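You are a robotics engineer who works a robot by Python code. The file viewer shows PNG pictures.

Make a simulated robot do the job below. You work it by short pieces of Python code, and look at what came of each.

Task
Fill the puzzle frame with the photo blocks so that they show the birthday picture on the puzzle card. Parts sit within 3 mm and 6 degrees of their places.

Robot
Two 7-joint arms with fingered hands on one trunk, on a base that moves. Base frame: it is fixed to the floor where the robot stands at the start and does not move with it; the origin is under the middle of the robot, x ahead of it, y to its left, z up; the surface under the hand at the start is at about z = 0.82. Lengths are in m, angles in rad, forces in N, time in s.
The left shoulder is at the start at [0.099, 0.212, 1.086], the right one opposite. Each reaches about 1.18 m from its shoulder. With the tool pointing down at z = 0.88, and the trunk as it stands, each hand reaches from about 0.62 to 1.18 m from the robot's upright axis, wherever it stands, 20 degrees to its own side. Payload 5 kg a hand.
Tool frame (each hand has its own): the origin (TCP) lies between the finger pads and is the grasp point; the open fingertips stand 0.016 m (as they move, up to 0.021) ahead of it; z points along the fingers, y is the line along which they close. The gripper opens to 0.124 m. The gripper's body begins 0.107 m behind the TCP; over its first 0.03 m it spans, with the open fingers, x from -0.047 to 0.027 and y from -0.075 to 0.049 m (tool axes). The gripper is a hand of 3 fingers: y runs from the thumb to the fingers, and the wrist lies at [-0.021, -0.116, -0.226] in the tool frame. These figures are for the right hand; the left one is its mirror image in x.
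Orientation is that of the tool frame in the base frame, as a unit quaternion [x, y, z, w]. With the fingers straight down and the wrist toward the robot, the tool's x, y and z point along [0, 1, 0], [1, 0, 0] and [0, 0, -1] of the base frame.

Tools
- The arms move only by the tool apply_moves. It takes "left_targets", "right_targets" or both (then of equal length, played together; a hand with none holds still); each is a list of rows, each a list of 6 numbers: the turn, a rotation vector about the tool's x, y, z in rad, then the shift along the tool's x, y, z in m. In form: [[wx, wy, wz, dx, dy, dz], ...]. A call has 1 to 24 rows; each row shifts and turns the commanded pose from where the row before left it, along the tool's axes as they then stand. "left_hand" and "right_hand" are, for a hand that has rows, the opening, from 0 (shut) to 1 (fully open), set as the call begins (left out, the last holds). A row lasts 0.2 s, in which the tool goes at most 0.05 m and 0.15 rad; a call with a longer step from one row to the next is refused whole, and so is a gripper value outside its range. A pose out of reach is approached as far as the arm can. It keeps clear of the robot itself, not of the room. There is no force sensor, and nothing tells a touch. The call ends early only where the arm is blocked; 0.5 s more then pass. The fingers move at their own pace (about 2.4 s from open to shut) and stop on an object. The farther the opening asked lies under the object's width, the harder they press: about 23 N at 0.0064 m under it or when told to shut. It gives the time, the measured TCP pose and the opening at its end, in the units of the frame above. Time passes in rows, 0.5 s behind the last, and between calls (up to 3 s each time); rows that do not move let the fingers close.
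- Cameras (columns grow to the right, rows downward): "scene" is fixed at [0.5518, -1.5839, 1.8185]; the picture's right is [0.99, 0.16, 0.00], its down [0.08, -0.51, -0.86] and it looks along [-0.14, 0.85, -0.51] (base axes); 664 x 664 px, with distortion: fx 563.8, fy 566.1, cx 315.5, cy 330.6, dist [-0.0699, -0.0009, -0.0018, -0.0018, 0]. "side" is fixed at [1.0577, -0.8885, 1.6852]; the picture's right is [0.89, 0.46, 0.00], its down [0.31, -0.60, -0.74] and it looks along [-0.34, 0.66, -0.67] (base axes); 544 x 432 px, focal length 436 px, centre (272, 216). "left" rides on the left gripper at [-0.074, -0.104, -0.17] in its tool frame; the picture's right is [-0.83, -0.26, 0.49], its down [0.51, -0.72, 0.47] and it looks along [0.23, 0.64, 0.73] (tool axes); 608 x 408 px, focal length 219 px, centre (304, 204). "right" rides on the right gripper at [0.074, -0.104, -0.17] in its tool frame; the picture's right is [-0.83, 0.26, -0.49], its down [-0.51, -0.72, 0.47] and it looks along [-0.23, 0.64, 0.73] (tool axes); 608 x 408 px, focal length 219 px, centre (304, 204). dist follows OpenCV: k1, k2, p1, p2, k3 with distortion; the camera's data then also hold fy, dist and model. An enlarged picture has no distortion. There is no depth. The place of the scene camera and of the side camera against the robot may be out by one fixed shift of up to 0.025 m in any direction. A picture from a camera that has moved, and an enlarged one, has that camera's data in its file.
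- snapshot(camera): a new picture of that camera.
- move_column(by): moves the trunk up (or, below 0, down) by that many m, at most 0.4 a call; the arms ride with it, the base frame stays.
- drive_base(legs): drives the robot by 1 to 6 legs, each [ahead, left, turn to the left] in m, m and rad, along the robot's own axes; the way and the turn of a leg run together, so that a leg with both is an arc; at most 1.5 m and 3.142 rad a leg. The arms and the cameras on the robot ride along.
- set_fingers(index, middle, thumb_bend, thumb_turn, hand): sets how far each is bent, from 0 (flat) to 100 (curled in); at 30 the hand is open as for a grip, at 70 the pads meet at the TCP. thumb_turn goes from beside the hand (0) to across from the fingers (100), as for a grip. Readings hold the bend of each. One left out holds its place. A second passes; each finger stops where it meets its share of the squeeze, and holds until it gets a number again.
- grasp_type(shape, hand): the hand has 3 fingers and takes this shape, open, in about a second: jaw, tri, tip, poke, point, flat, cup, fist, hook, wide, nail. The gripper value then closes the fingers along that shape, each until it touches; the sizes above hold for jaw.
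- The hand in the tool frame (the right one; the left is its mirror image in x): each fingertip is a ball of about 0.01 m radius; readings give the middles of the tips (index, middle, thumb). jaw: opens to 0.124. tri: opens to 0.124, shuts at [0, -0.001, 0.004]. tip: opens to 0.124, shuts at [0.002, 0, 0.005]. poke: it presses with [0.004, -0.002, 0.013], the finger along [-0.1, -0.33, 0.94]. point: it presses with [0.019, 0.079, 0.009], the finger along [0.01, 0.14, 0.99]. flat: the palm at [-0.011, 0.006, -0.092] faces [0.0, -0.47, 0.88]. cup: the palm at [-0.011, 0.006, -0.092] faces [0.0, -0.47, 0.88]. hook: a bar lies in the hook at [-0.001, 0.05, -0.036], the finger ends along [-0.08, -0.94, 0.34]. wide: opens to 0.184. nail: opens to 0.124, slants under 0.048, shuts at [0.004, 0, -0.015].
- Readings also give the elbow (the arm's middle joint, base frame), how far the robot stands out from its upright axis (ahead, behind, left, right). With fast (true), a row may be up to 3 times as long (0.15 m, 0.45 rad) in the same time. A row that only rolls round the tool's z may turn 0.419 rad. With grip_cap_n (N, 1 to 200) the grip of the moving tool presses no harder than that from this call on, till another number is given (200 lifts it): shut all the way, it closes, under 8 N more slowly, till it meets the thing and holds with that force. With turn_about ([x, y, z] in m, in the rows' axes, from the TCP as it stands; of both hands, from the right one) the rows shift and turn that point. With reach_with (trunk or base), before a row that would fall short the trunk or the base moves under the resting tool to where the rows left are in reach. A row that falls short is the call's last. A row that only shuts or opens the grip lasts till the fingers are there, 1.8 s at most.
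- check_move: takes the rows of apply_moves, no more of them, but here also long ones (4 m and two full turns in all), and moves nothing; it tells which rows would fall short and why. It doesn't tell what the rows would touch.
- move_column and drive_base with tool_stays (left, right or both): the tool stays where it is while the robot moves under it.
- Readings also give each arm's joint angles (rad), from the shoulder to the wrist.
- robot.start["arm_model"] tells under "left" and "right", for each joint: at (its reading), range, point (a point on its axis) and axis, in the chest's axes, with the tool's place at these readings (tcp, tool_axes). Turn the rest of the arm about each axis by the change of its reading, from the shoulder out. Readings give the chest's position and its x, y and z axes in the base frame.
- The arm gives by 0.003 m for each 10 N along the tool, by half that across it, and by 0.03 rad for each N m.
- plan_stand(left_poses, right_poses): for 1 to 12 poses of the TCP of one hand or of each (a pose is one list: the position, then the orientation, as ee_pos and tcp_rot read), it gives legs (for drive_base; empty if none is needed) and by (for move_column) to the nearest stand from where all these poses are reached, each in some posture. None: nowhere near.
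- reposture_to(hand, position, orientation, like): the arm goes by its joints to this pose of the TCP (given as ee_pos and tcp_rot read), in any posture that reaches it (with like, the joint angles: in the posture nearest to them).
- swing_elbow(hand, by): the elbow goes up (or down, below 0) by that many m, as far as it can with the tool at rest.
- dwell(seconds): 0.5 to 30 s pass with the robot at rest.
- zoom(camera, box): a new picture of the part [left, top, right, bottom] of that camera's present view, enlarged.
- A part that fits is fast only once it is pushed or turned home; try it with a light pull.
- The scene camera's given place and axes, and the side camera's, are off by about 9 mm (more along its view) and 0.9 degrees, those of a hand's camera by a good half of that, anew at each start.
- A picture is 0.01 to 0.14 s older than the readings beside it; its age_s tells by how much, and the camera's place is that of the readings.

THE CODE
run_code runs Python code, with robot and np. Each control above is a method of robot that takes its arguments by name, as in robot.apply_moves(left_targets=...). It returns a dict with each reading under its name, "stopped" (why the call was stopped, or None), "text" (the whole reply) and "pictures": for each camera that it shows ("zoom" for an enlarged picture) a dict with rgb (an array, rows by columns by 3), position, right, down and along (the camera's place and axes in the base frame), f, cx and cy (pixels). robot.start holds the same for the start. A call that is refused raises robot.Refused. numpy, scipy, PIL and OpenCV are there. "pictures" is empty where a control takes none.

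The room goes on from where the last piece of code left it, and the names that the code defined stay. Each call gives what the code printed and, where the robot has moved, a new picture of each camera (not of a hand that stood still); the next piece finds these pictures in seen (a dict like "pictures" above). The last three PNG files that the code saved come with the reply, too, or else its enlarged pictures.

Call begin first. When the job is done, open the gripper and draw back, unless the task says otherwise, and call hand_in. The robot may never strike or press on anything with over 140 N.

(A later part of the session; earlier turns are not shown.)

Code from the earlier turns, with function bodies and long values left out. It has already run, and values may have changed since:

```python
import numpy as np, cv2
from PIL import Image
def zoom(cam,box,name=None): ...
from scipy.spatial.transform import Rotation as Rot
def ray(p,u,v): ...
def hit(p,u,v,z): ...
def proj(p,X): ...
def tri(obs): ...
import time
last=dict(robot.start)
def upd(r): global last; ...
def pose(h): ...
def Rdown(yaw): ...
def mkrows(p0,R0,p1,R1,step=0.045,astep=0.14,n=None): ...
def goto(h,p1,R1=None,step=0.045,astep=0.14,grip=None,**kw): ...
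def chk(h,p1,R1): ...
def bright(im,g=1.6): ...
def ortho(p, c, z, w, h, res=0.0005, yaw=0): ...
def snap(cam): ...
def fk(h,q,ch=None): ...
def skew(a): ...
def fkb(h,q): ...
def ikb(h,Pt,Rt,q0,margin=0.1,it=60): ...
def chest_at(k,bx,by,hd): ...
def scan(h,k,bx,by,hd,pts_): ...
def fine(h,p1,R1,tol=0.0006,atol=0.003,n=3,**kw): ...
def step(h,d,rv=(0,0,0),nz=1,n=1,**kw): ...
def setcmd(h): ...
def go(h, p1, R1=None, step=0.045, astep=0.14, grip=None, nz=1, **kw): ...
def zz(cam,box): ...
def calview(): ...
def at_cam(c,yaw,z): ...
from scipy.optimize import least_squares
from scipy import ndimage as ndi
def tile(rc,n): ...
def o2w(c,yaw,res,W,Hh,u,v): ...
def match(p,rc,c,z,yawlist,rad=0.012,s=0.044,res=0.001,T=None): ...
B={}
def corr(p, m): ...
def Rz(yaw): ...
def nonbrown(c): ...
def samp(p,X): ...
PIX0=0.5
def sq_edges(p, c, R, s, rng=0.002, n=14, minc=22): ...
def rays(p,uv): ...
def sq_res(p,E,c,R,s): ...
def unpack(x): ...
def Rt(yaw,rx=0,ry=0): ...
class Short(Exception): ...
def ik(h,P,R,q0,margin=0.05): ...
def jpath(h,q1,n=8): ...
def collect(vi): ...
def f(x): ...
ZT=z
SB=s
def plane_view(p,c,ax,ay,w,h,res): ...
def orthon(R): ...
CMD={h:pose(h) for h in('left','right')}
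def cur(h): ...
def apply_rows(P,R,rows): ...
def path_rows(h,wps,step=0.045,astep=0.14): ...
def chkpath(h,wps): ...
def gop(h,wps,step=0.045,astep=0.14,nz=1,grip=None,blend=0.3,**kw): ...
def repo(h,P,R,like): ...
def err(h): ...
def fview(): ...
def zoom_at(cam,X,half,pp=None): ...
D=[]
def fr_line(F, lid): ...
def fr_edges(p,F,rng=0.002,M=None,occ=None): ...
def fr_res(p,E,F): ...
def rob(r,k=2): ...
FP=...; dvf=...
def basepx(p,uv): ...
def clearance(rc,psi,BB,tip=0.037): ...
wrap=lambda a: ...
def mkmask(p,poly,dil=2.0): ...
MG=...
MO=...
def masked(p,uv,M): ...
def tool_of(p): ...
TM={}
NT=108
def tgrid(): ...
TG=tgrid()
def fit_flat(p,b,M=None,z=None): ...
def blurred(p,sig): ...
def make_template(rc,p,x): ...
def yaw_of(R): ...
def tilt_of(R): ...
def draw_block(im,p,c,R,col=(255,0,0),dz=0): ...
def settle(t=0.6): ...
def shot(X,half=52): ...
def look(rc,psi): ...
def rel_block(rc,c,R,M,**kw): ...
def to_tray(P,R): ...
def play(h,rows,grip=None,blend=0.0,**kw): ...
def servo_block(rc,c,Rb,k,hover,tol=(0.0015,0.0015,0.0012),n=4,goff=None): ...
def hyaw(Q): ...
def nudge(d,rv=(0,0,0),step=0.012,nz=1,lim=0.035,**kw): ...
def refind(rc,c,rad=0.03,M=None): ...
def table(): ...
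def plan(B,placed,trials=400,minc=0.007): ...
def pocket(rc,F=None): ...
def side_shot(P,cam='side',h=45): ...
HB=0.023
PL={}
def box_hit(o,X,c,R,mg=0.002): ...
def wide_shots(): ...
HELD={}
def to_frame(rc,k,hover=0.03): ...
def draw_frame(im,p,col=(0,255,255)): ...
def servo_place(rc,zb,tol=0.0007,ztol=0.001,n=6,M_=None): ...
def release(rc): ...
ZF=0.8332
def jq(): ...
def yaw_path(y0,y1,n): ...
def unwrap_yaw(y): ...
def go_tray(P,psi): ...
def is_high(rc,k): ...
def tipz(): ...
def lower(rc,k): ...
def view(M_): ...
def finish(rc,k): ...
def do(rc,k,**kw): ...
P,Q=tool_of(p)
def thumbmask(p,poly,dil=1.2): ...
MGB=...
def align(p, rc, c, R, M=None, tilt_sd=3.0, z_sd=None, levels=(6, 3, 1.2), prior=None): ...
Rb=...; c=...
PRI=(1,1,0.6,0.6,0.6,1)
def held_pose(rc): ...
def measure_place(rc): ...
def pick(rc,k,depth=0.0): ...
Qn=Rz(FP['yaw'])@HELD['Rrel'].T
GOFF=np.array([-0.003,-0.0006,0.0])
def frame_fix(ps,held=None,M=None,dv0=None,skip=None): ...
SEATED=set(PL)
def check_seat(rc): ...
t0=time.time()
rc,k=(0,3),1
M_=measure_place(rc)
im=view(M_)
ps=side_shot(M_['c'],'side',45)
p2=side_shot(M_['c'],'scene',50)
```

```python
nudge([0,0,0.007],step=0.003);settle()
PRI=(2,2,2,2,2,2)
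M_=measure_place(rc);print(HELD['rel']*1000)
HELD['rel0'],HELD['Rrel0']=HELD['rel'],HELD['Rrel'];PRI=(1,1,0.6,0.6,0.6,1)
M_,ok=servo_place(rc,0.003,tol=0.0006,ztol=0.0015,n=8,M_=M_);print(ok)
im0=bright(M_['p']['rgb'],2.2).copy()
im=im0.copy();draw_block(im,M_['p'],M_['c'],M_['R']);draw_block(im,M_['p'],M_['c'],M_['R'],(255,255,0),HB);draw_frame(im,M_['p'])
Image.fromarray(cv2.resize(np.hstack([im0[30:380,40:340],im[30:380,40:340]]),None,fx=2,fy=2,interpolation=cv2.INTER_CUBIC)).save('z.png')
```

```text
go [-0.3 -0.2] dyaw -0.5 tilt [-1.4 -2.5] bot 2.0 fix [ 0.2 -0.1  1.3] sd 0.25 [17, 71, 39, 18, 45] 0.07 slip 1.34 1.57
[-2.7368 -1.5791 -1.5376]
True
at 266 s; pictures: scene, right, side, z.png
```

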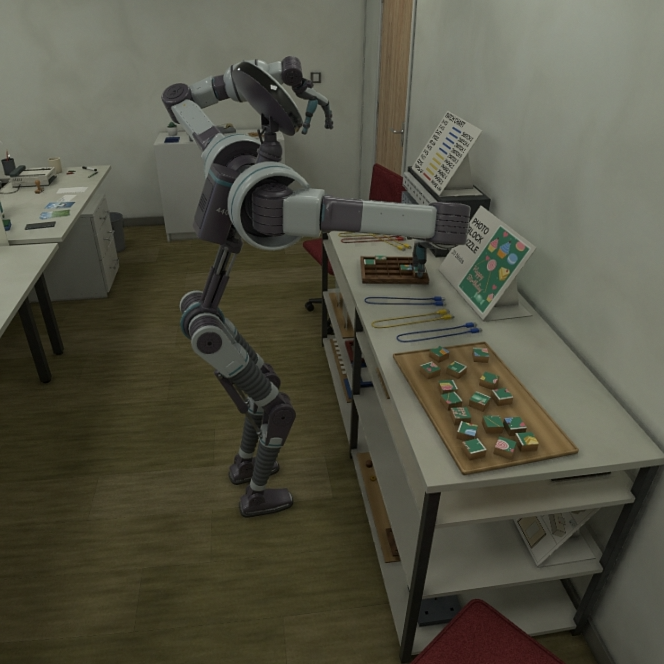

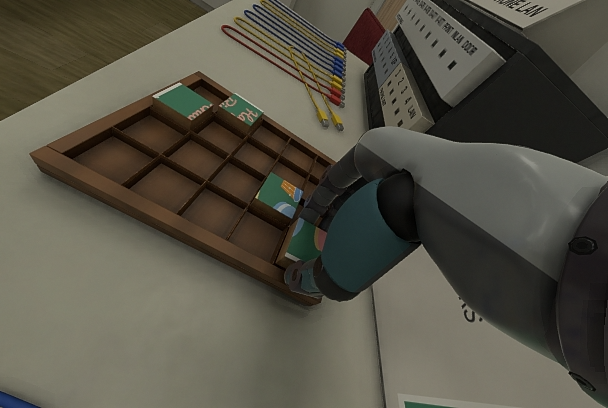

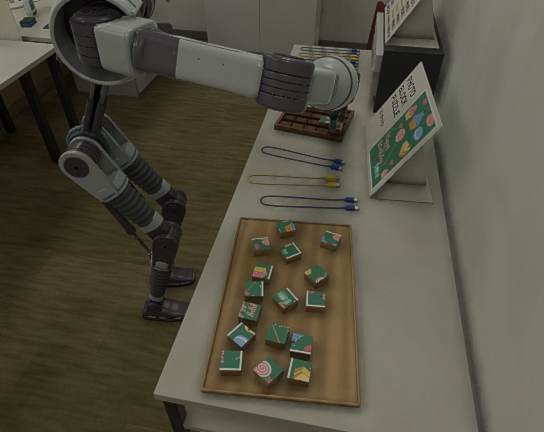

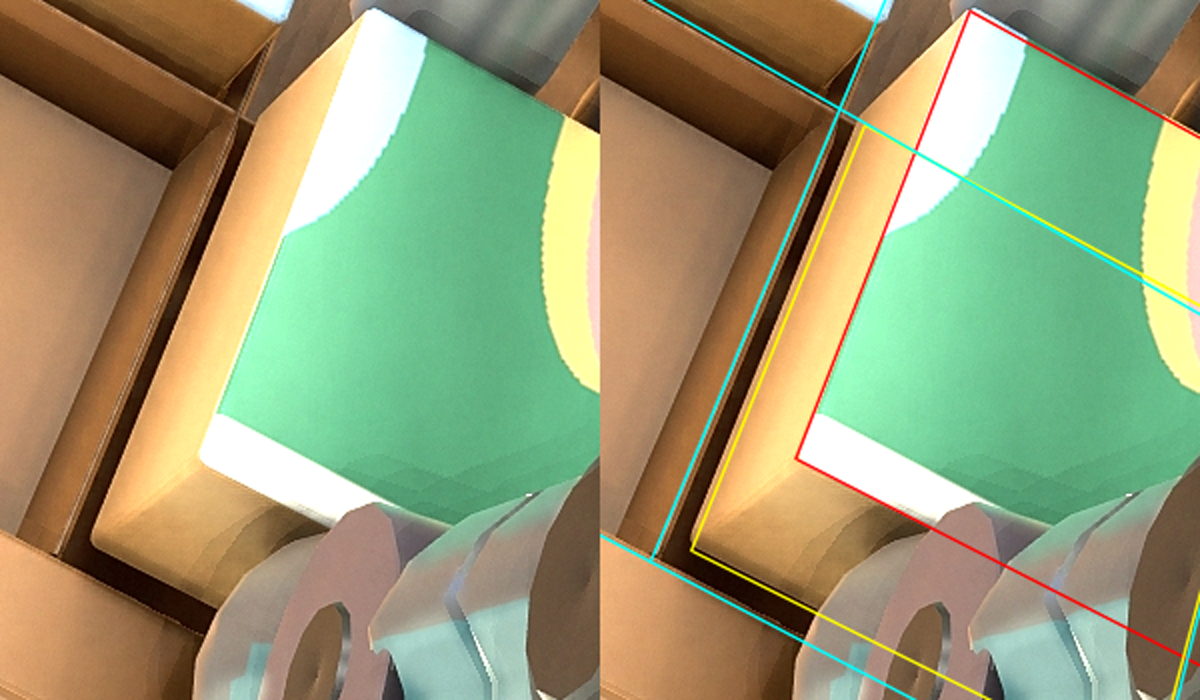

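```python
def bot_edges(p,c,R,rng=0.0012,M=None,n=20):
    out=[];ts=np.arange(-rng-0.0005,rng+0.00051,0.00005);al=np.linspace(-SB/2+0.002,SB/2-0.002,n);cb=c-R[:,2]*HB
    for k in range(4):
        nv=R@np.array([np.cos(k*np.pi/2),np.sin(k*np.pi/2),0]);tv=np.cross(R[:,2],nv)
        if (p['position']-cb-nv*SB/2)@nv<0.02: continue
        X=cb+nv*(SB/2)+al[:,None,None]*tv+ts[None,:,None]*nv;col=0;ok=True
        for dd in(-0.0008,-0.0004,0,0.0004,0.0008):
            c_,o_=samp(p,X+dd*tv);col=col+c_/5;ok=ok&o_
        ok=ok.all(1)&~masked(p,proj(p,X[:,len(ts)//2]),M)
        g=np.linalg.norm(col[:,8:]-col[:,:-8],axis=-1)
        for i in np.where(ok)[0]:
            j=np.argmax(g[i])
            if g[i,j]<7 or j<3 or j>g.shape[1]-4: continue
            w=np.maximum(g[i,max(j-6,0):j+7]-0.6*g[i,j],0);t=(ts[4:-4][max(j-6,0):j+7]*w).sum()/w.sum()
            out.append((k,*proj(p,cb+nv*(SB/2+t)+al[i]*tv)[0]))
    return np.array(out).reshape(-1,3)
def align(p,rc,c,R,M=None,tilt_sd=3.0,z_sd=None,levels=(6,3,1.2),prior=None,bottom=False):
    T0=TM[rc];c0=c.copy();R0=R.copy()
    pxmm=p['f']/((c-p['position'])@p['along'])/1000*0.85
    x=np.zeros(6);EB=np.zeros((0,3))
    def P(x): return c0+x[:3]/1000,Rot.from_rotvec(np.radians(x[3:])).as_matrix()@R0
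    def PB(x): c,R=P(x);return c-R[:,2]*HB,R
    for sig in tuple(levels)+((1.2,) if bottom else()):
        q=blurred(p,sig);st=max(np.sqrt(max(sig**2-0.64,0.01))/pxmm/(SB*1000/NT),0.01)
        T=cv2.GaussianBlur(T0.astype(np.float32),(0,0),st)
        c,R=P(x);mg=max(0.0007,1.3*sig/pxmm/1000)
        sel=(np.abs(TG[...,:2]).max(-1)<SB/2-mg)
        if sig>2: sel[1::2]=False;sel[:,1::2]=False
        G=TG[sel];X=c+G@R.T;uv=proj(p,X)
        ok=samp(q,X)[1]&~masked(p,uv,M)
        for d in((1,0),(-1,0),(0,1),(0,-1)): ok&=~masked(p,uv+np.array(d)*sig*1.5,M)
        G=G[ok];Tv=T[sel][ok]
        E=sq_edges(p,c,R,SB,0.0008,n=24) if sig<2 else np.zeros((0,3));E=E[~masked(p,E[:,1:],M)]
        if bottom and sig<2: EB=bot_edges(p,c,R,0.0012,M)
        gx,gy=G[:,0]/SB,G[:,1]/SB
        def I(x):
            c,R=P(x);uv=(proj(p,c+G@R.T)-PIX0)
            return np.stack([ndi.map_coordinates(q['rgb'][...,k],[uv[:,1],uv[:,0]],order=1,mode='nearest') for k in range(3)],1)
        w=np.ones(Tv.shape);wl=1.0 if sig<2 else 0.35
        for it in range(12):
            I0=I(x);J=np.stack([(I(x+0.05*e)-I(x-0.05*e))/0.1 for e in np.eye(6)],-1)
            rows=[];res=[];rr=[];sc=wl/(6*np.sqrt(12.))
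            for ch in range(3):
                Ik=I0[:,ch];Bs=np.stack([np.ones(len(G)),gx,gy,gx*gx,gy*gy,gx*gy],1)
                A=np.concatenate([Ik[:,None]*Bs,np.ones((len(G),1))],1);ww=w[:,ch]
                ga=np.linalg.lstsq(A*ww[:,None],Tv[:,ch]*ww,rcond=None)[0];r=A@ga-Tv[:,ch]
                ww=w[:,ch]=1/np.sqrt(1+(r/12)**2)
                Jc=J[:,ch]*((Bs@ga[:6])*ww*sc)[:,None];Aw=A*ww[:,None];rw=r*ww*sc
                Y=np.concatenate([Jc,rw[:,None]],1);Y=Y-Aw@np.linalg.lstsq(Aw,Y,rcond=None)[0]
                rows.append(Y[:,:6]);res.append(Y[:,6]);rr.append(r)
            for EE_,PP,sd in((E,P,0.00015),(EB,PB,0.00012)):
                if len(EE_):
                    fe=lambda x:sq_res(p,EE_,*PP(x),SB)/sd
                    e0=fe(x);we=1/np.sqrt(1+(e0/(4 if it<3 else 1.5))**2)
                    rows.append(np.stack([(fe(x+0.05*e)-e0)/0.05 for e in np.eye(6)],1)*we[:,None]);res.append(e0*we)
            if prior is None:
                n_=P(x)[1][:,2];pr=np.zeros((3,6));pr[0,3]=pr[1,4]=1/tilt_sd;pr[2,2]=1/(z_sd or 5)
                rows.append(pr);res.append(np.array([np.degrees(-n_[1])/tilt_sd,np.degrees(n_[0])/tilt_sd,x[2]/(z_sd or 5)]))
            else:
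                s6=np.array(prior,float);rows.append(np.diag(1/s6));res.append(x/s6)
            dx=-np.linalg.lstsq(np.concatenate(rows),np.concatenate(res),rcond=None)[0]
            x=x+dx
            if np.abs(dx).max()<0.01 and it>=3: break
    c,R=P(x);info=dict(rms=round(float(np.sqrt(np.mean(np.array(rr)**2))),1),vis=round(len(G)/NT**2,2),ne=len(E))
    if bottom and len(EB):
        rb=sq_res(p,EB,*PB(x),SB)*1000;info['bot']=[(int((EB[:,0]==k).sum()),round(float(np.median(rb[EB[:,0]==k])),2)) for k in np.unique(EB[:,0])]
    return c,R,info
p=M_['p'];P,Q=tool_of(p)
for bt in(False,True):
  for pr in[(5,5,5,5,5,5),(1,1,.6,.6,.6,1)]:
    c,Rb,q=align(p,rc,M_['c'],M_['R'],MGB,prior=pr,bottom=bt);print(bt,Q.T@(c-P)*1000,tilt_of(Rb),(pocket(rc)-c+Rb[:,2]*HB)@Rz(FP['yaw'])*1000,q)
im=im0.copy();draw_block(im,p,c,Rb);draw_block(im,p,c,Rb,(255,255,0),HB)
im1=im0.copy()
for e in np.vstack([bot_edges(p,c,Rb,M=MGB),sq_edges(p,c,Rb,SB,0.0008,n=24)]): cv2.circle(im1,(int(e[1]),int(e[2])),1,(0,0,255),-1)
Image.fromarray(cv2.resize(np.hstack([im1[30:380,40:440],im[30:380,40:440]]),None,fx=1.6,fy=1.6,interpolation=cv2.INTER_CUBIC)).save('z.png')
```

```text
False [-2.6959 -1.4644 -1.4647] [-0.35 -3.12] [  -0.0219   -0.7512 -847.1991] {'rms': 2.4, 'vis': 0.59, 'ne': 37}
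False [-2.7048 -1.4563 -1.4525] [-0.52 -3.07] [  -0.0948   -0.7326 -847.1863] {'rms': 2.4, 'vis': 0.59, 'ne': 37}
True [-2.521  -1.7401 -1.8877] [ 0.54 -3.06] [   0.4853   -0.4855 -847.62  ] {'rms': 2.4, 'vis': 0.59, 'ne': 36, 'bot': [(20, 0.02), (5, -0.05)]}
True [-2.5165 -1.7464 -1.8959] [ 0.49 -3.04] [   0.4726   -0.468  -847.6275] {'rms': 2.4, 'vis': 0.59, 'ne': 36, 'bot': [(20, 0.03), (5, -0.06)]}
at 266 s; pictures: z.png
```

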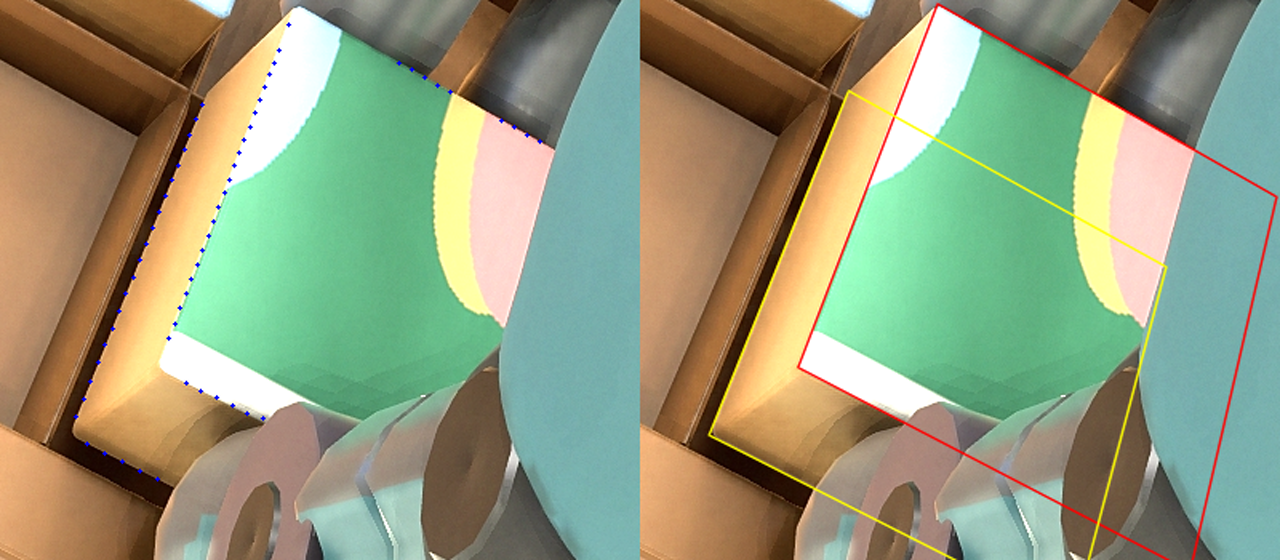

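```python
def held_pose(rc):
    P,Q=pose('right');rel,Rrel=HELD['rel0'],HELD['Rrel0']
    p=shot(P+Q@rel);P,Q=tool_of(p)
    c,Rb,q=align(p,rc,P+Q@rel,Q@Rrel,MGB,prior=(1.5,1.5,1,1,1,1.5),bottom=True)
    rel2=Q.T@(c-P);q['slip']=round(float(np.linalg.norm(rel2-rel))*1000,2);q['turn']=round(float(np.degrees(Rot.from_matrix(Q.T@Rb@Rrel.T).magnitude())),2)
    HELD['rel'],HELD['Rrel']=rel2,Q.T@Rb
    if not(q['rms']<10 and q['slip']<2.2 and q['turn']<3.5):
        im=bright(p['rgb']).copy();draw_block(im,p,c,Rb);draw_block(im,p,c,Rb,(255,255,0),HB);Image.fromarray(im).save('z.png');raise Exception('held block off '+str(q))
    return p,c,Rb,q
def servo_place(rc,zb,tol=0.0007,ztol=0.001,n=6,M_=None,ttol=0.8,step=0.005):
    for i in range(n):
        if M_ is None: M_=measure_place(rc)
        dz=FP['zr']+zb-M_['bot'];tl=np.cross(M_['R'][:,2],[0,0,1.])
        if np.abs(M_['e']@Rz(FP['yaw'])).max()<tol and abs(dz)<ztol and abs(M_['dy'])<max(0.6,ttol*0.75) and np.degrees(np.abs(tl).max())<ttol: return M_,True
        if i==n-1: break
        g=1.0 if np.linalg.norm(M_['e'])>0.002 else 0.8
        rv=np.array([tl[0],tl[1],np.radians(M_['dy'])]);rv=rv*(0.85 if np.abs(rv).max()>0.006 else 0)
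        lever=np.cross(rv,M_['c']-M_['R'][:,2]*HB*0.8-M_['P'])
        nudge(M_['e']*g+[0,0,dz]-lever,rv,step=step);settle(0.5);M_=None
    return M_,False
def lower(rc,k):
    if last['right_elbow'][2]<1.12: upd(robot.swing_elbow(hand='right',by=float(1.2-last['right_elbow'][2])));settle()
    M_=measure_place(rc)
    if M_['bot']-FP['zr']>0.02: M_,ok=servo_place(rc,0.016,tol=0.0015,ztol=0.003,M_=M_,ttol=1.2,step=0.008);assert ok
    tip_below_top=0.0153-HELD['rel'][2]
    if is_high(rc,k):
        zb=ZF+HB+0.0008+tip_below_top-HB-FP['zr']
        return servo_place(rc,zb,tol=0.0005,ztol=0.0009,n=12,M_=M_,step=0.004)
    zb=0.0015+tip_below_top-HB
    M_,ok=servo_place(rc,0.0025,tol=0.0006,ztol=0.0012,n=10,M_=M_,step=0.004);assert ok
    M_,ok=servo_place(rc,-0.002,tol=0.0009,ztol=0.0015,n=3,M_=M_,ttol=1.5,step=0.002)
    if not ok: return M_,ok
    return servo_place(rc,zb,tol=0.0012,ztol=0.0015,n=2,M_=M_,ttol=2,step=0.002)
HELD['rel0'],HELD['Rrel0']=Q.T@(c-P),Q.T@Rb
nudge([0,0,0.002],step=0.003);settle()
IMS=[];finish(rc,k)
```

```text
go [-0.4 -0.3] dyaw -0.9 tilt [ 0.6 -3.1] bot 3.7 fix [-0.  -0.2  1.7] sd 0.25 [17, 73, 43, 21, 45] 0.08 slip 0.01 0.05
  go [0.3 0.2] dyaw -0.4 tilt [ 0.1 -0.6] bot 2.9 fix [-0.9  0.2  1.3] sd 0.26 [15, 73, 41, 22, 58] 0.1 slip 0.02 0.06
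  go [1.2 1. ] dyaw 0.3 tilt [1.2 1.2] bot -1.5 fix [-0.4 -0.6  1.1] sd 0.26 [12, 71, 46, 21, 48] 0.11 slip 1.32 1.74
  go [1.  0.8] dyaw 0.2 tilt [0.1 0.6] bot -1.7 fix [ 1.2 -1.8  1.1] sd 0.25 [11, 69, 46, 24, 48] 0.12 slip 1.15 1.93
Traceback (most recent call last):
  File "code47", line 37, in <module>
    IMS=[];finish(rc,k)
           ~~~~~~^^^^^^
  File "code39", line 5, in finish
    Image.fromarray(v).save('z.png');raise Exception('not centred')
                                     ^^^^^^^^^^^^^^^^^^^^^^^^^^^^^^
Exception: not centred
at 271 s; pictures: scene, right, side, z.png
```

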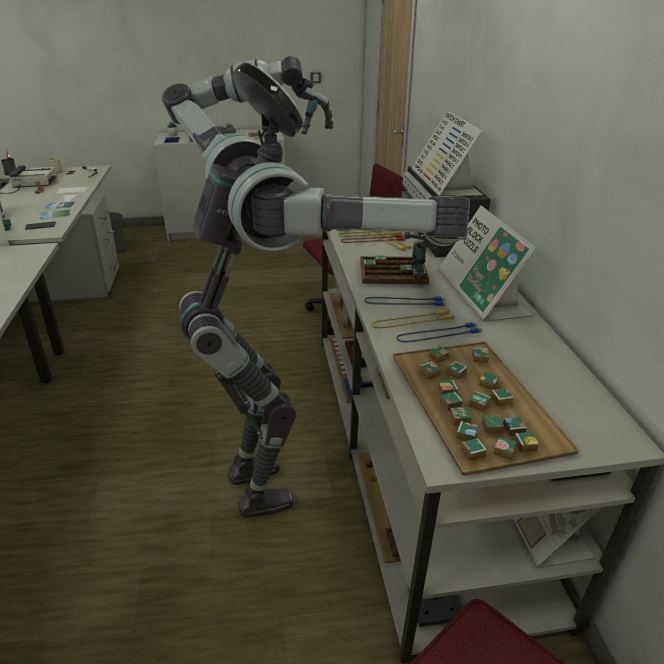

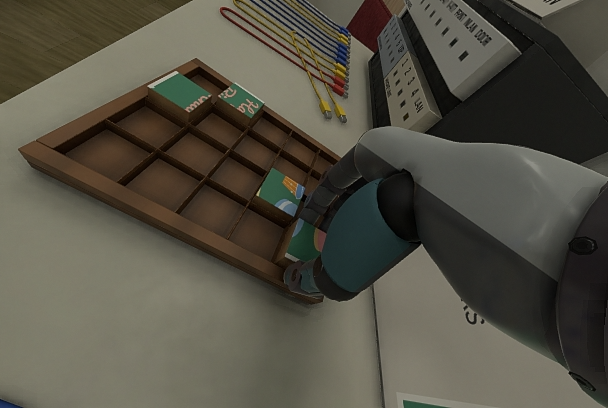

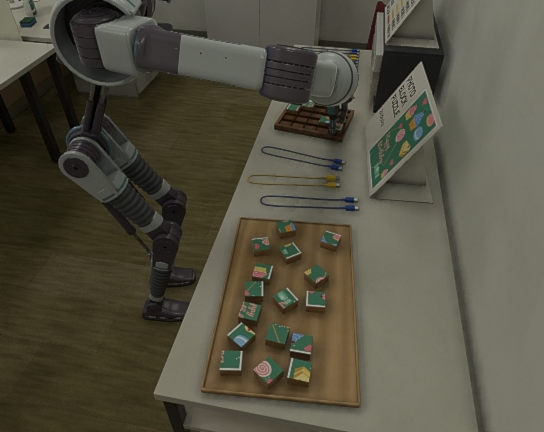

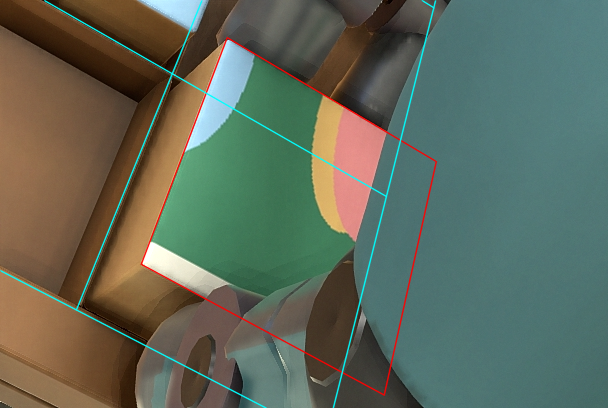

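```python
p=corr(D[0],dvf[-1]);F0=np.array([FP['x'],FP['y'],0]);RF=Rz(FP['yaw'])
# section on the plane of the divider between rows 1 and 2, seen from the near side
ims=[]
for yc in(-0.0948,-0.0474):
    c=F0+RF@np.array([0.0237-0.0006,yc,0])+[0,0,0.840]
    im=bright(plane_view(p,c,-RF[:,1],[0,0,1],0.02,0.02,0.00004),2.8)
    for d in range(-10,11,2):
        cv2.line(im,(250+d*25,0),(250+d*25,12),(0,0,255),1);cv2.line(im,(0,250-d*25),(12,250-d*25),(0,0,255),1)
    cv2.line(im,(250,0),(250,40),(255,0,0),1);cv2.line(im,(0,250-130),(40,250-130),(255,0,0),1)
    ims.append(im)
Image.fromarray(np.hstack(ims)).save('z.png')
Image.fromarray(cv2.resize(bright(D[1]['rgb'],2.6)[130:330,250:450],None,fx=3,fy=3,interpolation=cv2.INTER_CUBIC)).save('z2.png')
```

```text
at 271 s; pictures: z.png, z2.png
```

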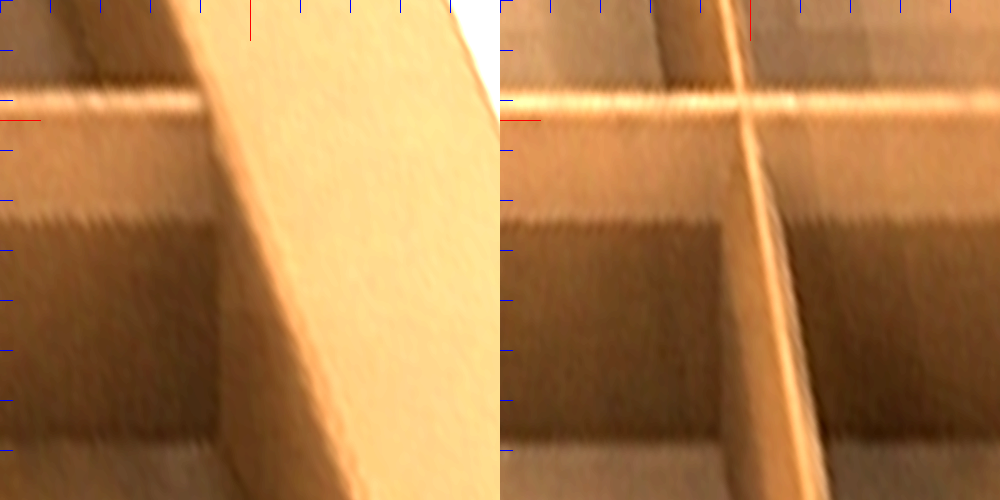

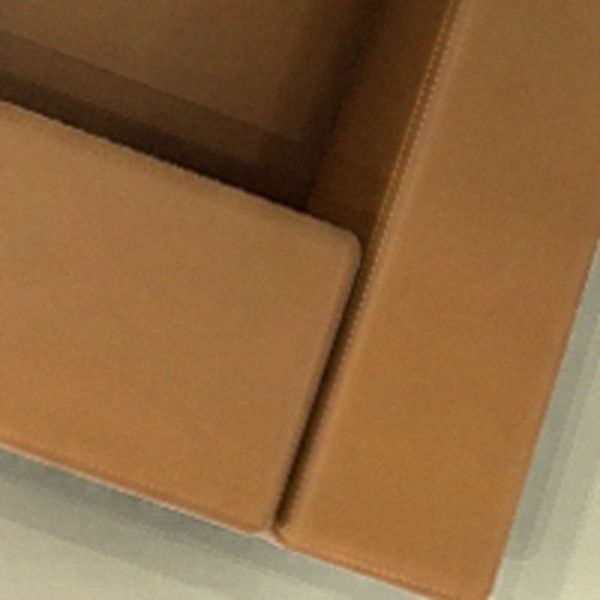

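```python
def aim(rc):
    b=np.array([(rc[0]==4)-(rc[0]==0),(rc[1]==3)-(rc[1]==0),0])*0.00035
    return pocket(rc)+Rz(FP['yaw'])@b
def measure_place(rc):
    p,c,Rb,q=held_pose(rc);P,Q=tool_of(p);rel2=HELD['rel']
    dv,info,cov,EE=frame_fix(wide_shots()+[p],(c,Rb),MG)
    p2=corr(p,dv);P2,Q2=tool_of(p2);c=P2+Q2@rel2;Rb=Q2@HELD['Rrel']
    bot=c-Rb[:,2]*HB;e=aim(rc)-(c-Rb[:,2]*HB*0.9);e[2]=0
    Jx=np.stack([(lambda t:t[0]+t[1]@rel2)(tool_of(corr(p,dv+1e-4*u)))-c for u in np.eye(6)],1)/1e-4;sd=np.sqrt(np.diag(Jx@cov@Jx.T))
    dy=wrap(FP['yaw']-yaw_of(Rb))
    print('  go',np.round(e@Rz(FP['yaw'])*1000,1)[:2],'dyaw %.1f'%dy,'tilt',np.round(tilt_of(Rb),1),'bot %.1f'%((bot[2]-FP['zr'])*1000),'sd %.2f'%(sd.max()*1000),info['med'],'slip',q['slip'],q['turn'])
    assert info['med']<0.3 and np.abs(P2-P).max()<0.005
    return dict(p=p2,c=c,R=Rb,e=e,dy=dy,bot=bot[2],P=P2,Q=Q2,EE=EE,dv=dv,rel=rel2.copy())
def rebase(): HELD['rel0'],HELD['Rrel0']=HELD['rel'],HELD['Rrel']
def lower(rc,k):
    if last['right_elbow'][2]<1.12: upd(robot.swing_elbow(hand='right',by=float(1.2-last['right_elbow'][2])));settle()
    M_=measure_place(rc);rebase()
    if M_['bot']-FP['zr']>0.02: M_,ok=servo_place(rc,0.014,tol=0.0015,ztol=0.003,M_=M_,ttol=1.2,step=0.008);assert ok
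    tip_below_top=0.0153-HELD['rel'][2]
    if is_high(rc,k):
        zb=ZF+HB+0.0008+tip_below_top-HB-FP['zr']
        return servo_place(rc,zb,tol=0.00045,ztol=0.0009,n=16,M_=M_,step=0.004)
    zb=0.0015+tip_below_top-HB
    for attempt in range(3):
        M_,ok=servo_place(rc,0.0018,tol=0.0005,ztol=0.001,n=14,M_=M_,step=0.004);assert ok
        rebase()
        if attempt==2: return M_,ok
        nudge(M_['e']*0.5+[0,0,FP['zr']-0.0022-M_['bot']],step=0.002);settle(0.5);M2=measure_place(rc)
        free=np.linalg.norm(M2['rel']-M_['rel'])<0.0005 and M2['bot']-FP['zr']<-0.0012
        if free:
            nudge(M2['e']*0.7+[0,0,FP['zr']+zb-M2['bot']],step=0.002);settle(0.5);M3=measure_place(rc)
            if M3['bot']-FP['zr']<-0.003: return M3,True
        print('  touched, lift and retry');nudge([0,0,0.0045],step=0.003);settle(0.5);M_=measure_place(rc);rebase()
rebase();nudge([0,0,0.005],step=0.003);settle()
IMS=[];finish(rc,k)
```

```text
go [ 0.3 -0.7] dyaw 0.4 tilt [-1.4  0.4] bot 1.7 sd 0.25 0.12 slip 1.88 1.59
  go [-0.1 -0. ] dyaw -0.0 tilt [-0.4  0. ] bot 2.7 sd 0.25 0.13 slip 0.05 0.02
  go [-0.5  0.6] dyaw -0.0 tilt [-0.3 -0.4] bot -0.9 sd 0.26 0.12 slip 1.19 0.37
  touched, lift and retry
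  go [0.4 1.1] dyaw -0.1 tilt [-0.  -0.8] bot 2.0 sd 0.26 0.12 slip 0.78 0.87
  go [-0.1 -0.5] dyaw -0.1 tilt [ 0.4 -0.1] bot 1.9 sd 0.25 0.13 slip 0.03 0.04
  go [-0.8  1.1] dyaw 0.2 tilt [-0.   0.5] bot -1.9 sd 0.26 0.12 slip 0.83 0.78
  touched, lift and retry
  go [-0.8 -0.6] dyaw -1.0 tilt [-0.1  0.8] bot 1.5 sd 0.26 0.13 slip 0.66 1.39
  go [0.3 0.1] dyaw -0.0 tilt [-0.   0.3] bot 2.3 sd 0.25 0.12 slip 0.02 0.04
  SEAT (0, 3) off [1.12 0.35 5.79] dyaw -0.02 tilt [16.46  2.23] {'n': [76, 103, 43, 22, 31], 'med': 0.09} {'rms': 1.6, 'vis': 0.93, 'ne': 93}
Traceback (most recent call last):
  File "code49", line 36, in <module>
    IMS=[];finish(rc,k)
           ~~~~~~^^^^^^
  File "code39", line 9, in finish
    assert good,'not seated'
           ^^^^
AssertionError: not seated
at 287 s; pictures: scene, right, side, z.png
```

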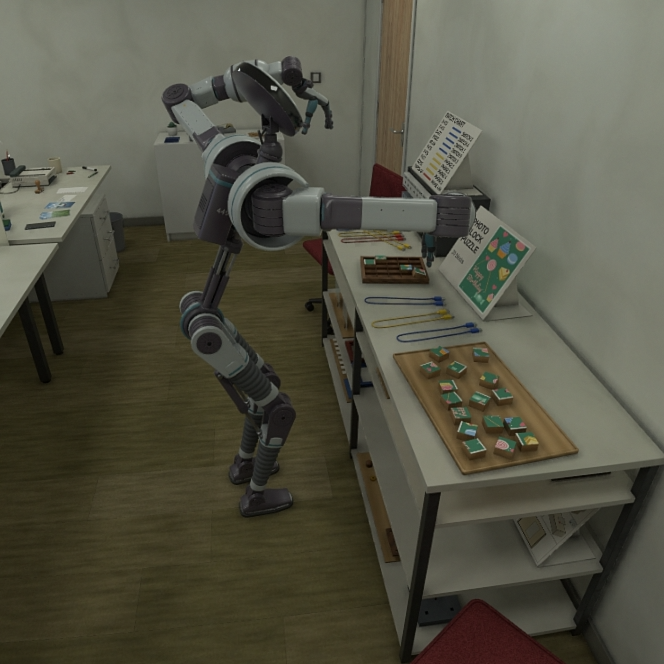

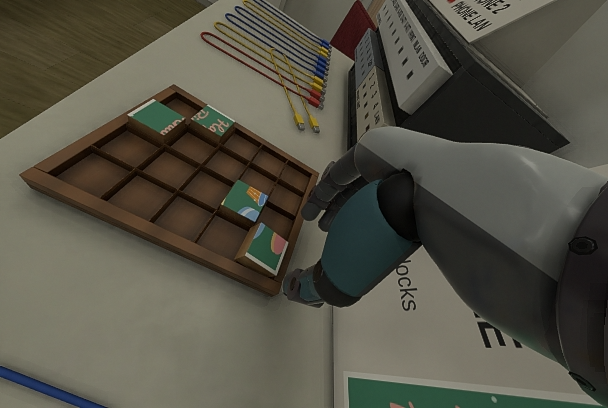

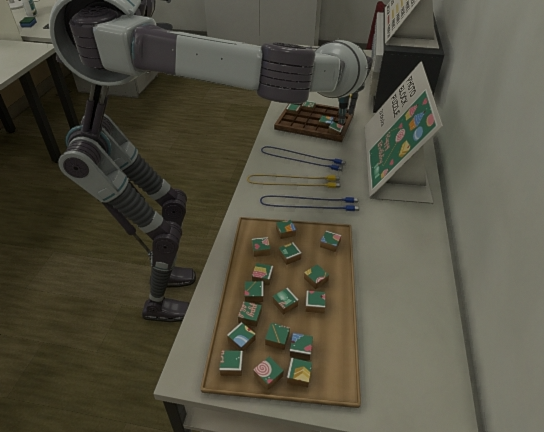

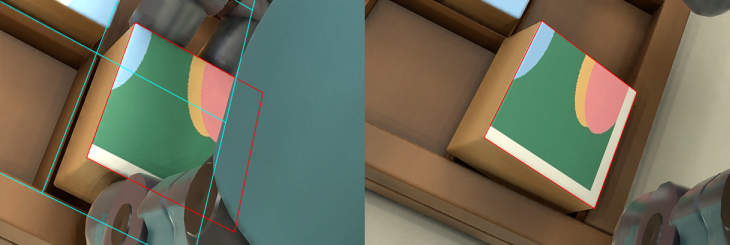

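```python
def track(rc,M=None,levels=(8,4,2,1.2)):
    c,Rb=PL[rc];p=shot(c);dv,info,cov,EE=frame_fix(wide_shots()+[p],None,MO,skip=rc);p=corr(p,dv)
    c2,R2,q=align(p,rc,c,Rb,MO if M is None else M,prior=(5,5,5,10,10,5),levels=levels)
    P,Q=tool_of(p);RF=Rz(FP['yaw']);c0=pocket(rc)+[0,0,ZF+HB]
    print('  block',np.round((c2-c0)@RF*1000,1),'tilt',np.round(np.degrees(R2[:,2]@RF)[:2],1),'dyaw %.1f'%wrap(yaw_of(R2)-FP['yaw']),'tcp',np.round((P-c0)@RF*1000,1),q)
    if q['rms']<10: PL[rc]=(c2,R2)
    im=bright(p['rgb']).copy();draw_block(im,p,c2,R2);draw_frame(im,p)
    return c2,R2,P,im
RF=Rz(FP['yaw']);c0=pocket(rc)+[0,0,ZF+HB]
P,Q=CMD['right']
gop('right',[([0.60,0.44,0.93],Rdown(55)),(c0+RF@np.array([0.003,0,0.04]),Rdown(FP['yaw']))]);settle()
c2,R2,P,im=track(rc)
tgt=c0+RF@np.array([0.003,0,0.0095]);nudge(tgt-P,step=0.005);settle()
c2,R2,P,im2=track(rc)
ps=side_shot(c0,'side',45)
Image.fromarray(np.hstack([im2,cv2.resize(bright(ps['rgb'],2),(514,408))])).save('z.png');print(*jq(),last['right_fingertips'])
```

```text
block [0.8 0.8 6.8] tilt [17.3  0.1] dyaw -0.1 tcp [-1.6 -1.5 39.9] {'rms': 2.1, 'vis': 0.85, 'ne': 73}
  block [-0.3  1.6  8.6] tilt [17.7  0.1] dyaw -0.0 tcp [ 4.  -0.3 10.1] {'rms': 2.2, 'vis': 0.77, 'ne': 59}
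[ 1.93  0.27 -1.93  1.72  0.85 -1.45  2.  ] [0.65 0.02 1.25] [[0.0084, 0.0388, 0.0057], [-0.0154, 0.036, 0.0054], [0.0, -0.0394, 0.0036]]
at 293 s; pictures: scene, right, side, z.png
```

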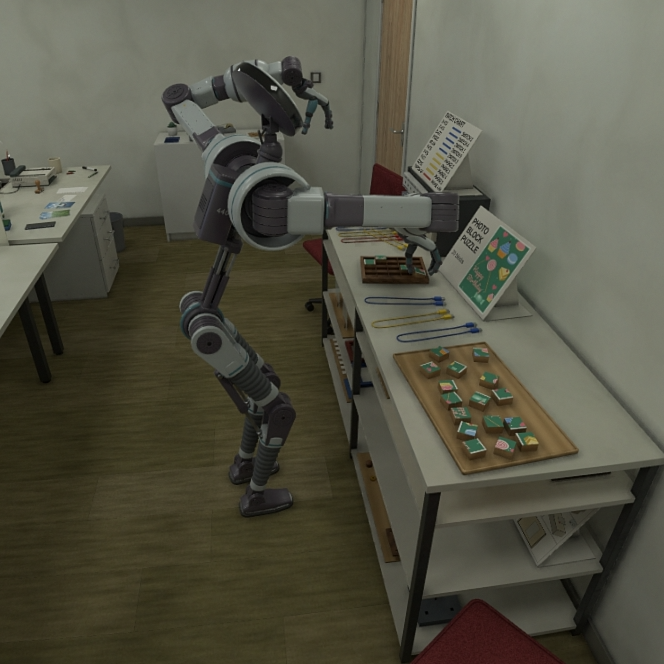

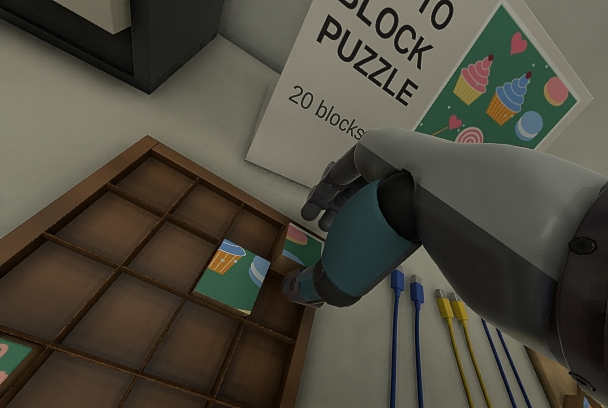

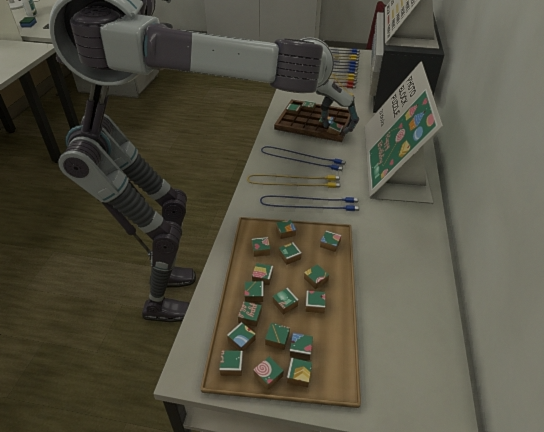

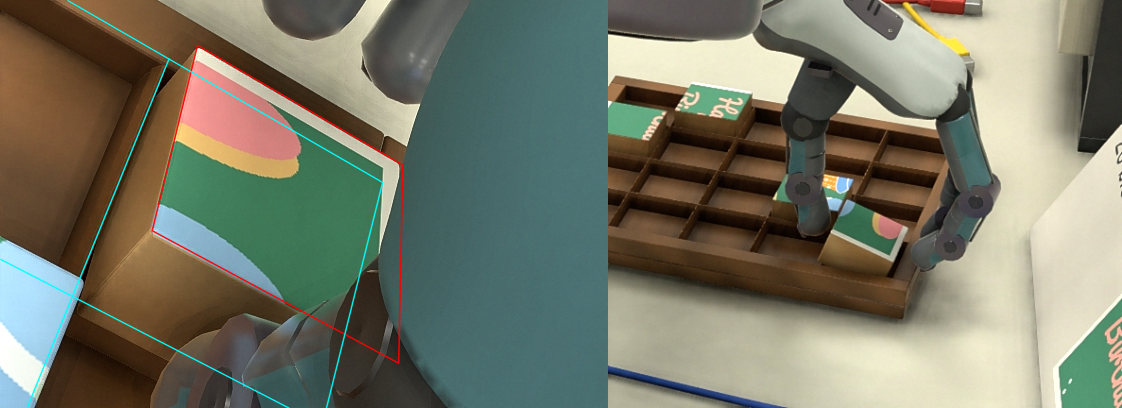

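```python
c,Rb=PL[rc];p=shot(c);dv,info,cov,EE=frame_fix(wide_shots()+[p],None,MO,skip=rc);p=corr(p,dv);PT_=p
ray_=(c-p['position']);ray_/=np.linalg.norm(ray_)
for d in(-0.003,0,0.003,0.006):
    for lv,bt in(((1.2,),False),((1.2,1.2,1.2),False),((3,1.2),False),((3,1.2),True)):
        c2,R2,q=align(p,rc,c+ray_*d,Rb,MO,prior=(5,5,5,10,10,5),levels=lv,bottom=bt)
        print(d,lv,bt,np.round((c2-c0)@RF*1000,1),np.round(np.degrees(R2[:,2]@RF)[:2],1),q)
I=samp(blurred(p,0.8),c2+TG@R2.T)[0];T=TM[rc]
g=T[20:60,20:60].mean()/I[20:60,20:60].mean()
Image.fromarray(cv2.resize(np.hstack([bright(T),bright(I*g),np.clip(128+(I*g-T)*3,0,255).astype(np.uint8)]),None,fx=4,fy=4,interpolation=cv2.INTER_NEAREST)).save('z.png')
```

```text
-0.003 (1.2,) False [-0.5  1.7  8.9] [17.8  0.2] {'rms': 2.2, 'vis': 0.76, 'ne': 57}
-0.003 (1.2, 1.2, 1.2) False [-0.4  1.7  8.7] [17.8  0.1] {'rms': 2.2, 'vis': 0.76, 'ne': 58}
-0.003 (3, 1.2) False [-0.6  1.7  8.9] [17.9  0.2] {'rms': 2.1, 'vis': 0.76, 'ne': 57}
-0.003 (3, 1.2) True [0.6 1.  7.1] [17.4  0.5] {'rms': 2.2, 'vis': 0.77, 'ne': 58, 'bot': [(20, -0.14), (7, -0.05)]}
0 (1.2,) False [-0.4  1.6  8.6] [17.8  0.1] {'rms': 2.2, 'vis': 0.76, 'ne': 58}
0 (1.2, 1.2, 1.2) False [-0.4  1.6  8.6] [17.8  0.1] {'rms': 2.2, 'vis': 0.76, 'ne': 58}
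0 (3, 1.2) False [-0.5  1.7  8.8] [17.8  0.2] {'rms': 2.2, 'vis': 0.76, 'ne': 58}
0 (3, 1.2) True [0.6 1.  7.1] [17.4  0.5] {'rms': 2.2, 'vis': 0.77, 'ne': 58, 'bot': [(20, -0.16), (7, -0.05)]}
0.003 (1.2,) False [-0.2  1.5  8.4] [17.7  0.1] {'rms': 2.2, 'vis': 0.77, 'ne': 58}
0.003 (1.2, 1.2, 1.2) False [-0.4  1.6  8.6] [17.8  0.1] {'rms': 2.2, 'vis': 0.76, 'ne': 58}
0.003 (3, 1.2) False [-0.4  1.6  8.6] [17.8  0.1] {'rms': 2.2, 'vis': 0.77, 'ne': 59}
0.003 (3, 1.2) True [0.6 1.  7.1] [17.4  0.5] {'rms': 2.2, 'vis': 0.77, 'ne': 58, 'bot': [(20, -0.16), (7, -0.04)]}
0.006 (1.2,) False [-0.1  1.5  8.2] [17.6  0. ] {'rms': 2.2, 'vis': 0.77, 'ne': 58}
0.006 (1.2, 1.2, 1.2) False [-0.4  1.6  8.6] [17.8  0.1] {'rms': 2.2, 'vis': 0.76, 'ne': 58}
0.006 (3, 1.2) False [-0.3  1.6  8.5] [17.7  0.1] {'rms': 2.1, 'vis': 0.77, 'ne': 59}
0.006 (3, 1.2) True [0.6 1.  7.1] [17.4  0.4] {'rms': 2.1, 'vis': 0.77, 'ne': 59, 'bot': [(20, -0.17), (7, -0.04)]}
at 293 s; pictures: z.png
```

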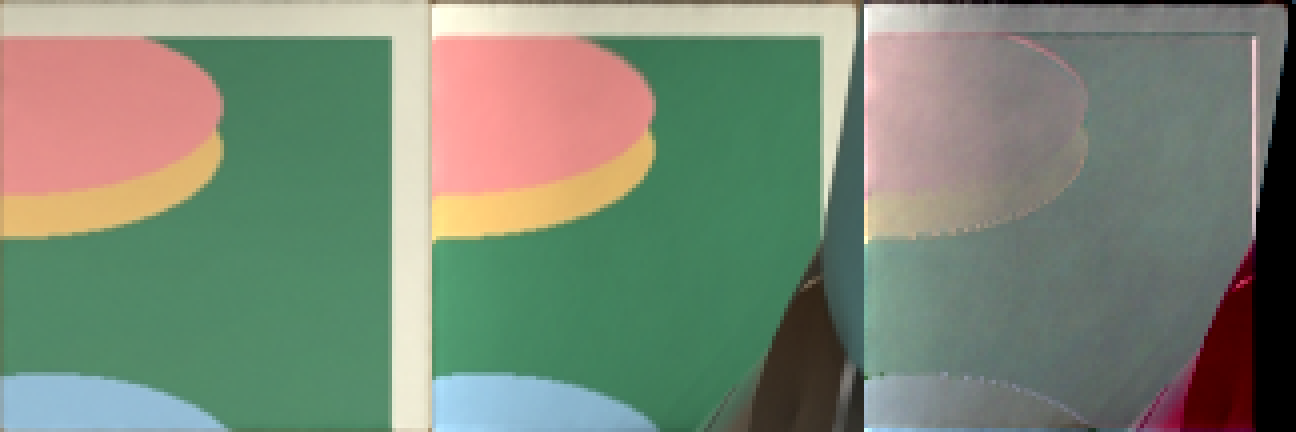

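```python
ims=[]
for d in(0.0045,0.0015,0.0015,0.0015,0.0015):
    nudge(RF@np.array([d,0,0]),step=0.002);settle(0.5)
    c2,R2,P,im=track(rc);ims.append(im)
    if R2[2,2]>np.cos(np.radians(3)) or last['right_grip_width']>0.06: break
ps=side_shot(c0,'side',45)
Image.fromarray(np.hstack([im,cv2.resize(bright(ps['rgb'],2),(514,408))])).save('z.png');print(last['right_fingertips'])
```

```text
block [1.5 1.6 8.6] tilt [17.   0.2] dyaw -0.2 tcp [ 8.7 -0.2 10.1] {'rms': 2.1, 'vis': 0.74, 'ne': 53}
  block [2.2 1.6 8.1] tilt [14.6  0.3] dyaw -0.2 tcp [10.4  0.4 10.2] {'rms': 1.9, 'vis': 0.71, 'ne': 52}
  block [2.3 1.7 8.1] tilt [14.7  0.4] dyaw -0.2 tcp [11.3  0.5 10.3] {'rms': 1.9, 'vis': 0.7, 'ne': 51}
  block [2.8 1.7 8.7] tilt [16.3  0.3] dyaw -0.1 tcp [12.6  0.6 10.6] {'rms': 1.9, 'vis': 0.69, 'ne': 51}
  block [3.5 5.3 7.6] tilt [16.3 -0.1] dyaw 0.2 tcp [12.9  4.  10.9] {'rms': 2.1, 'vis': 0.71, 'ne': 52}
[[0.0084, 0.0388, 0.0057], [-0.0154, 0.036, 0.0054], [-0.0002, -0.0389, 0.0048]]
at 299 s; pictures: scene, right, side, z.png
```

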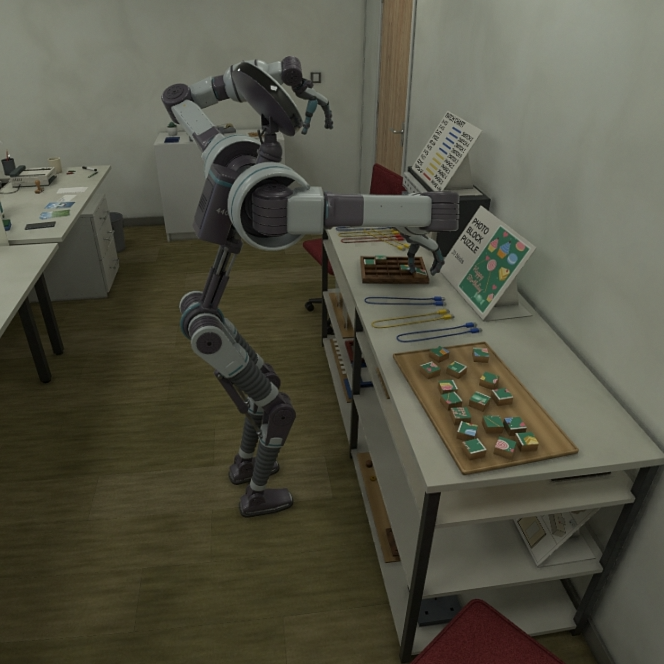

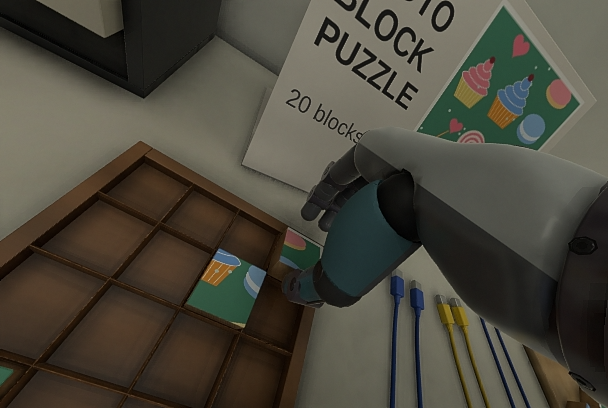

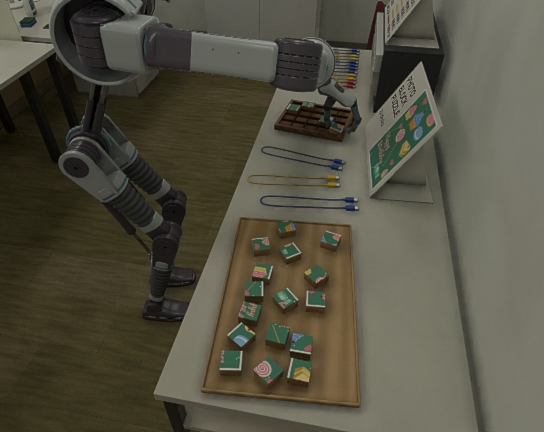

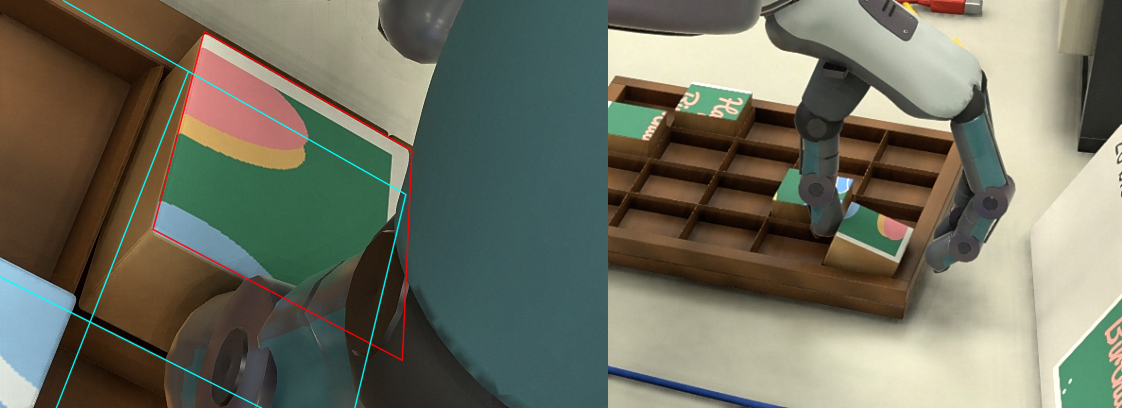

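```python
nudge(RF@np.array([-0.001,0,-0.003]),step=0.0015);settle(0.5)
nudge(RF@np.array([-0.001,0,-0.002]),step=0.0015);settle(0.5)
p1=shot(c0)
nudge(RF@np.array([-0.006,0,0]),step=0.002);settle(0.5)
p2=shot(c0)
ps=side_shot(c0,'side',45)
Image.fromarray(np.hstack([bright(p1['rgb'])[:,:450],bright(p2['rgb'])[:,:450],cv2.resize(bright(ps['rgb'],2),(514,408))])).save('z.png')
```

```text
at 303 s; pictures: scene, right, side, z.png
```

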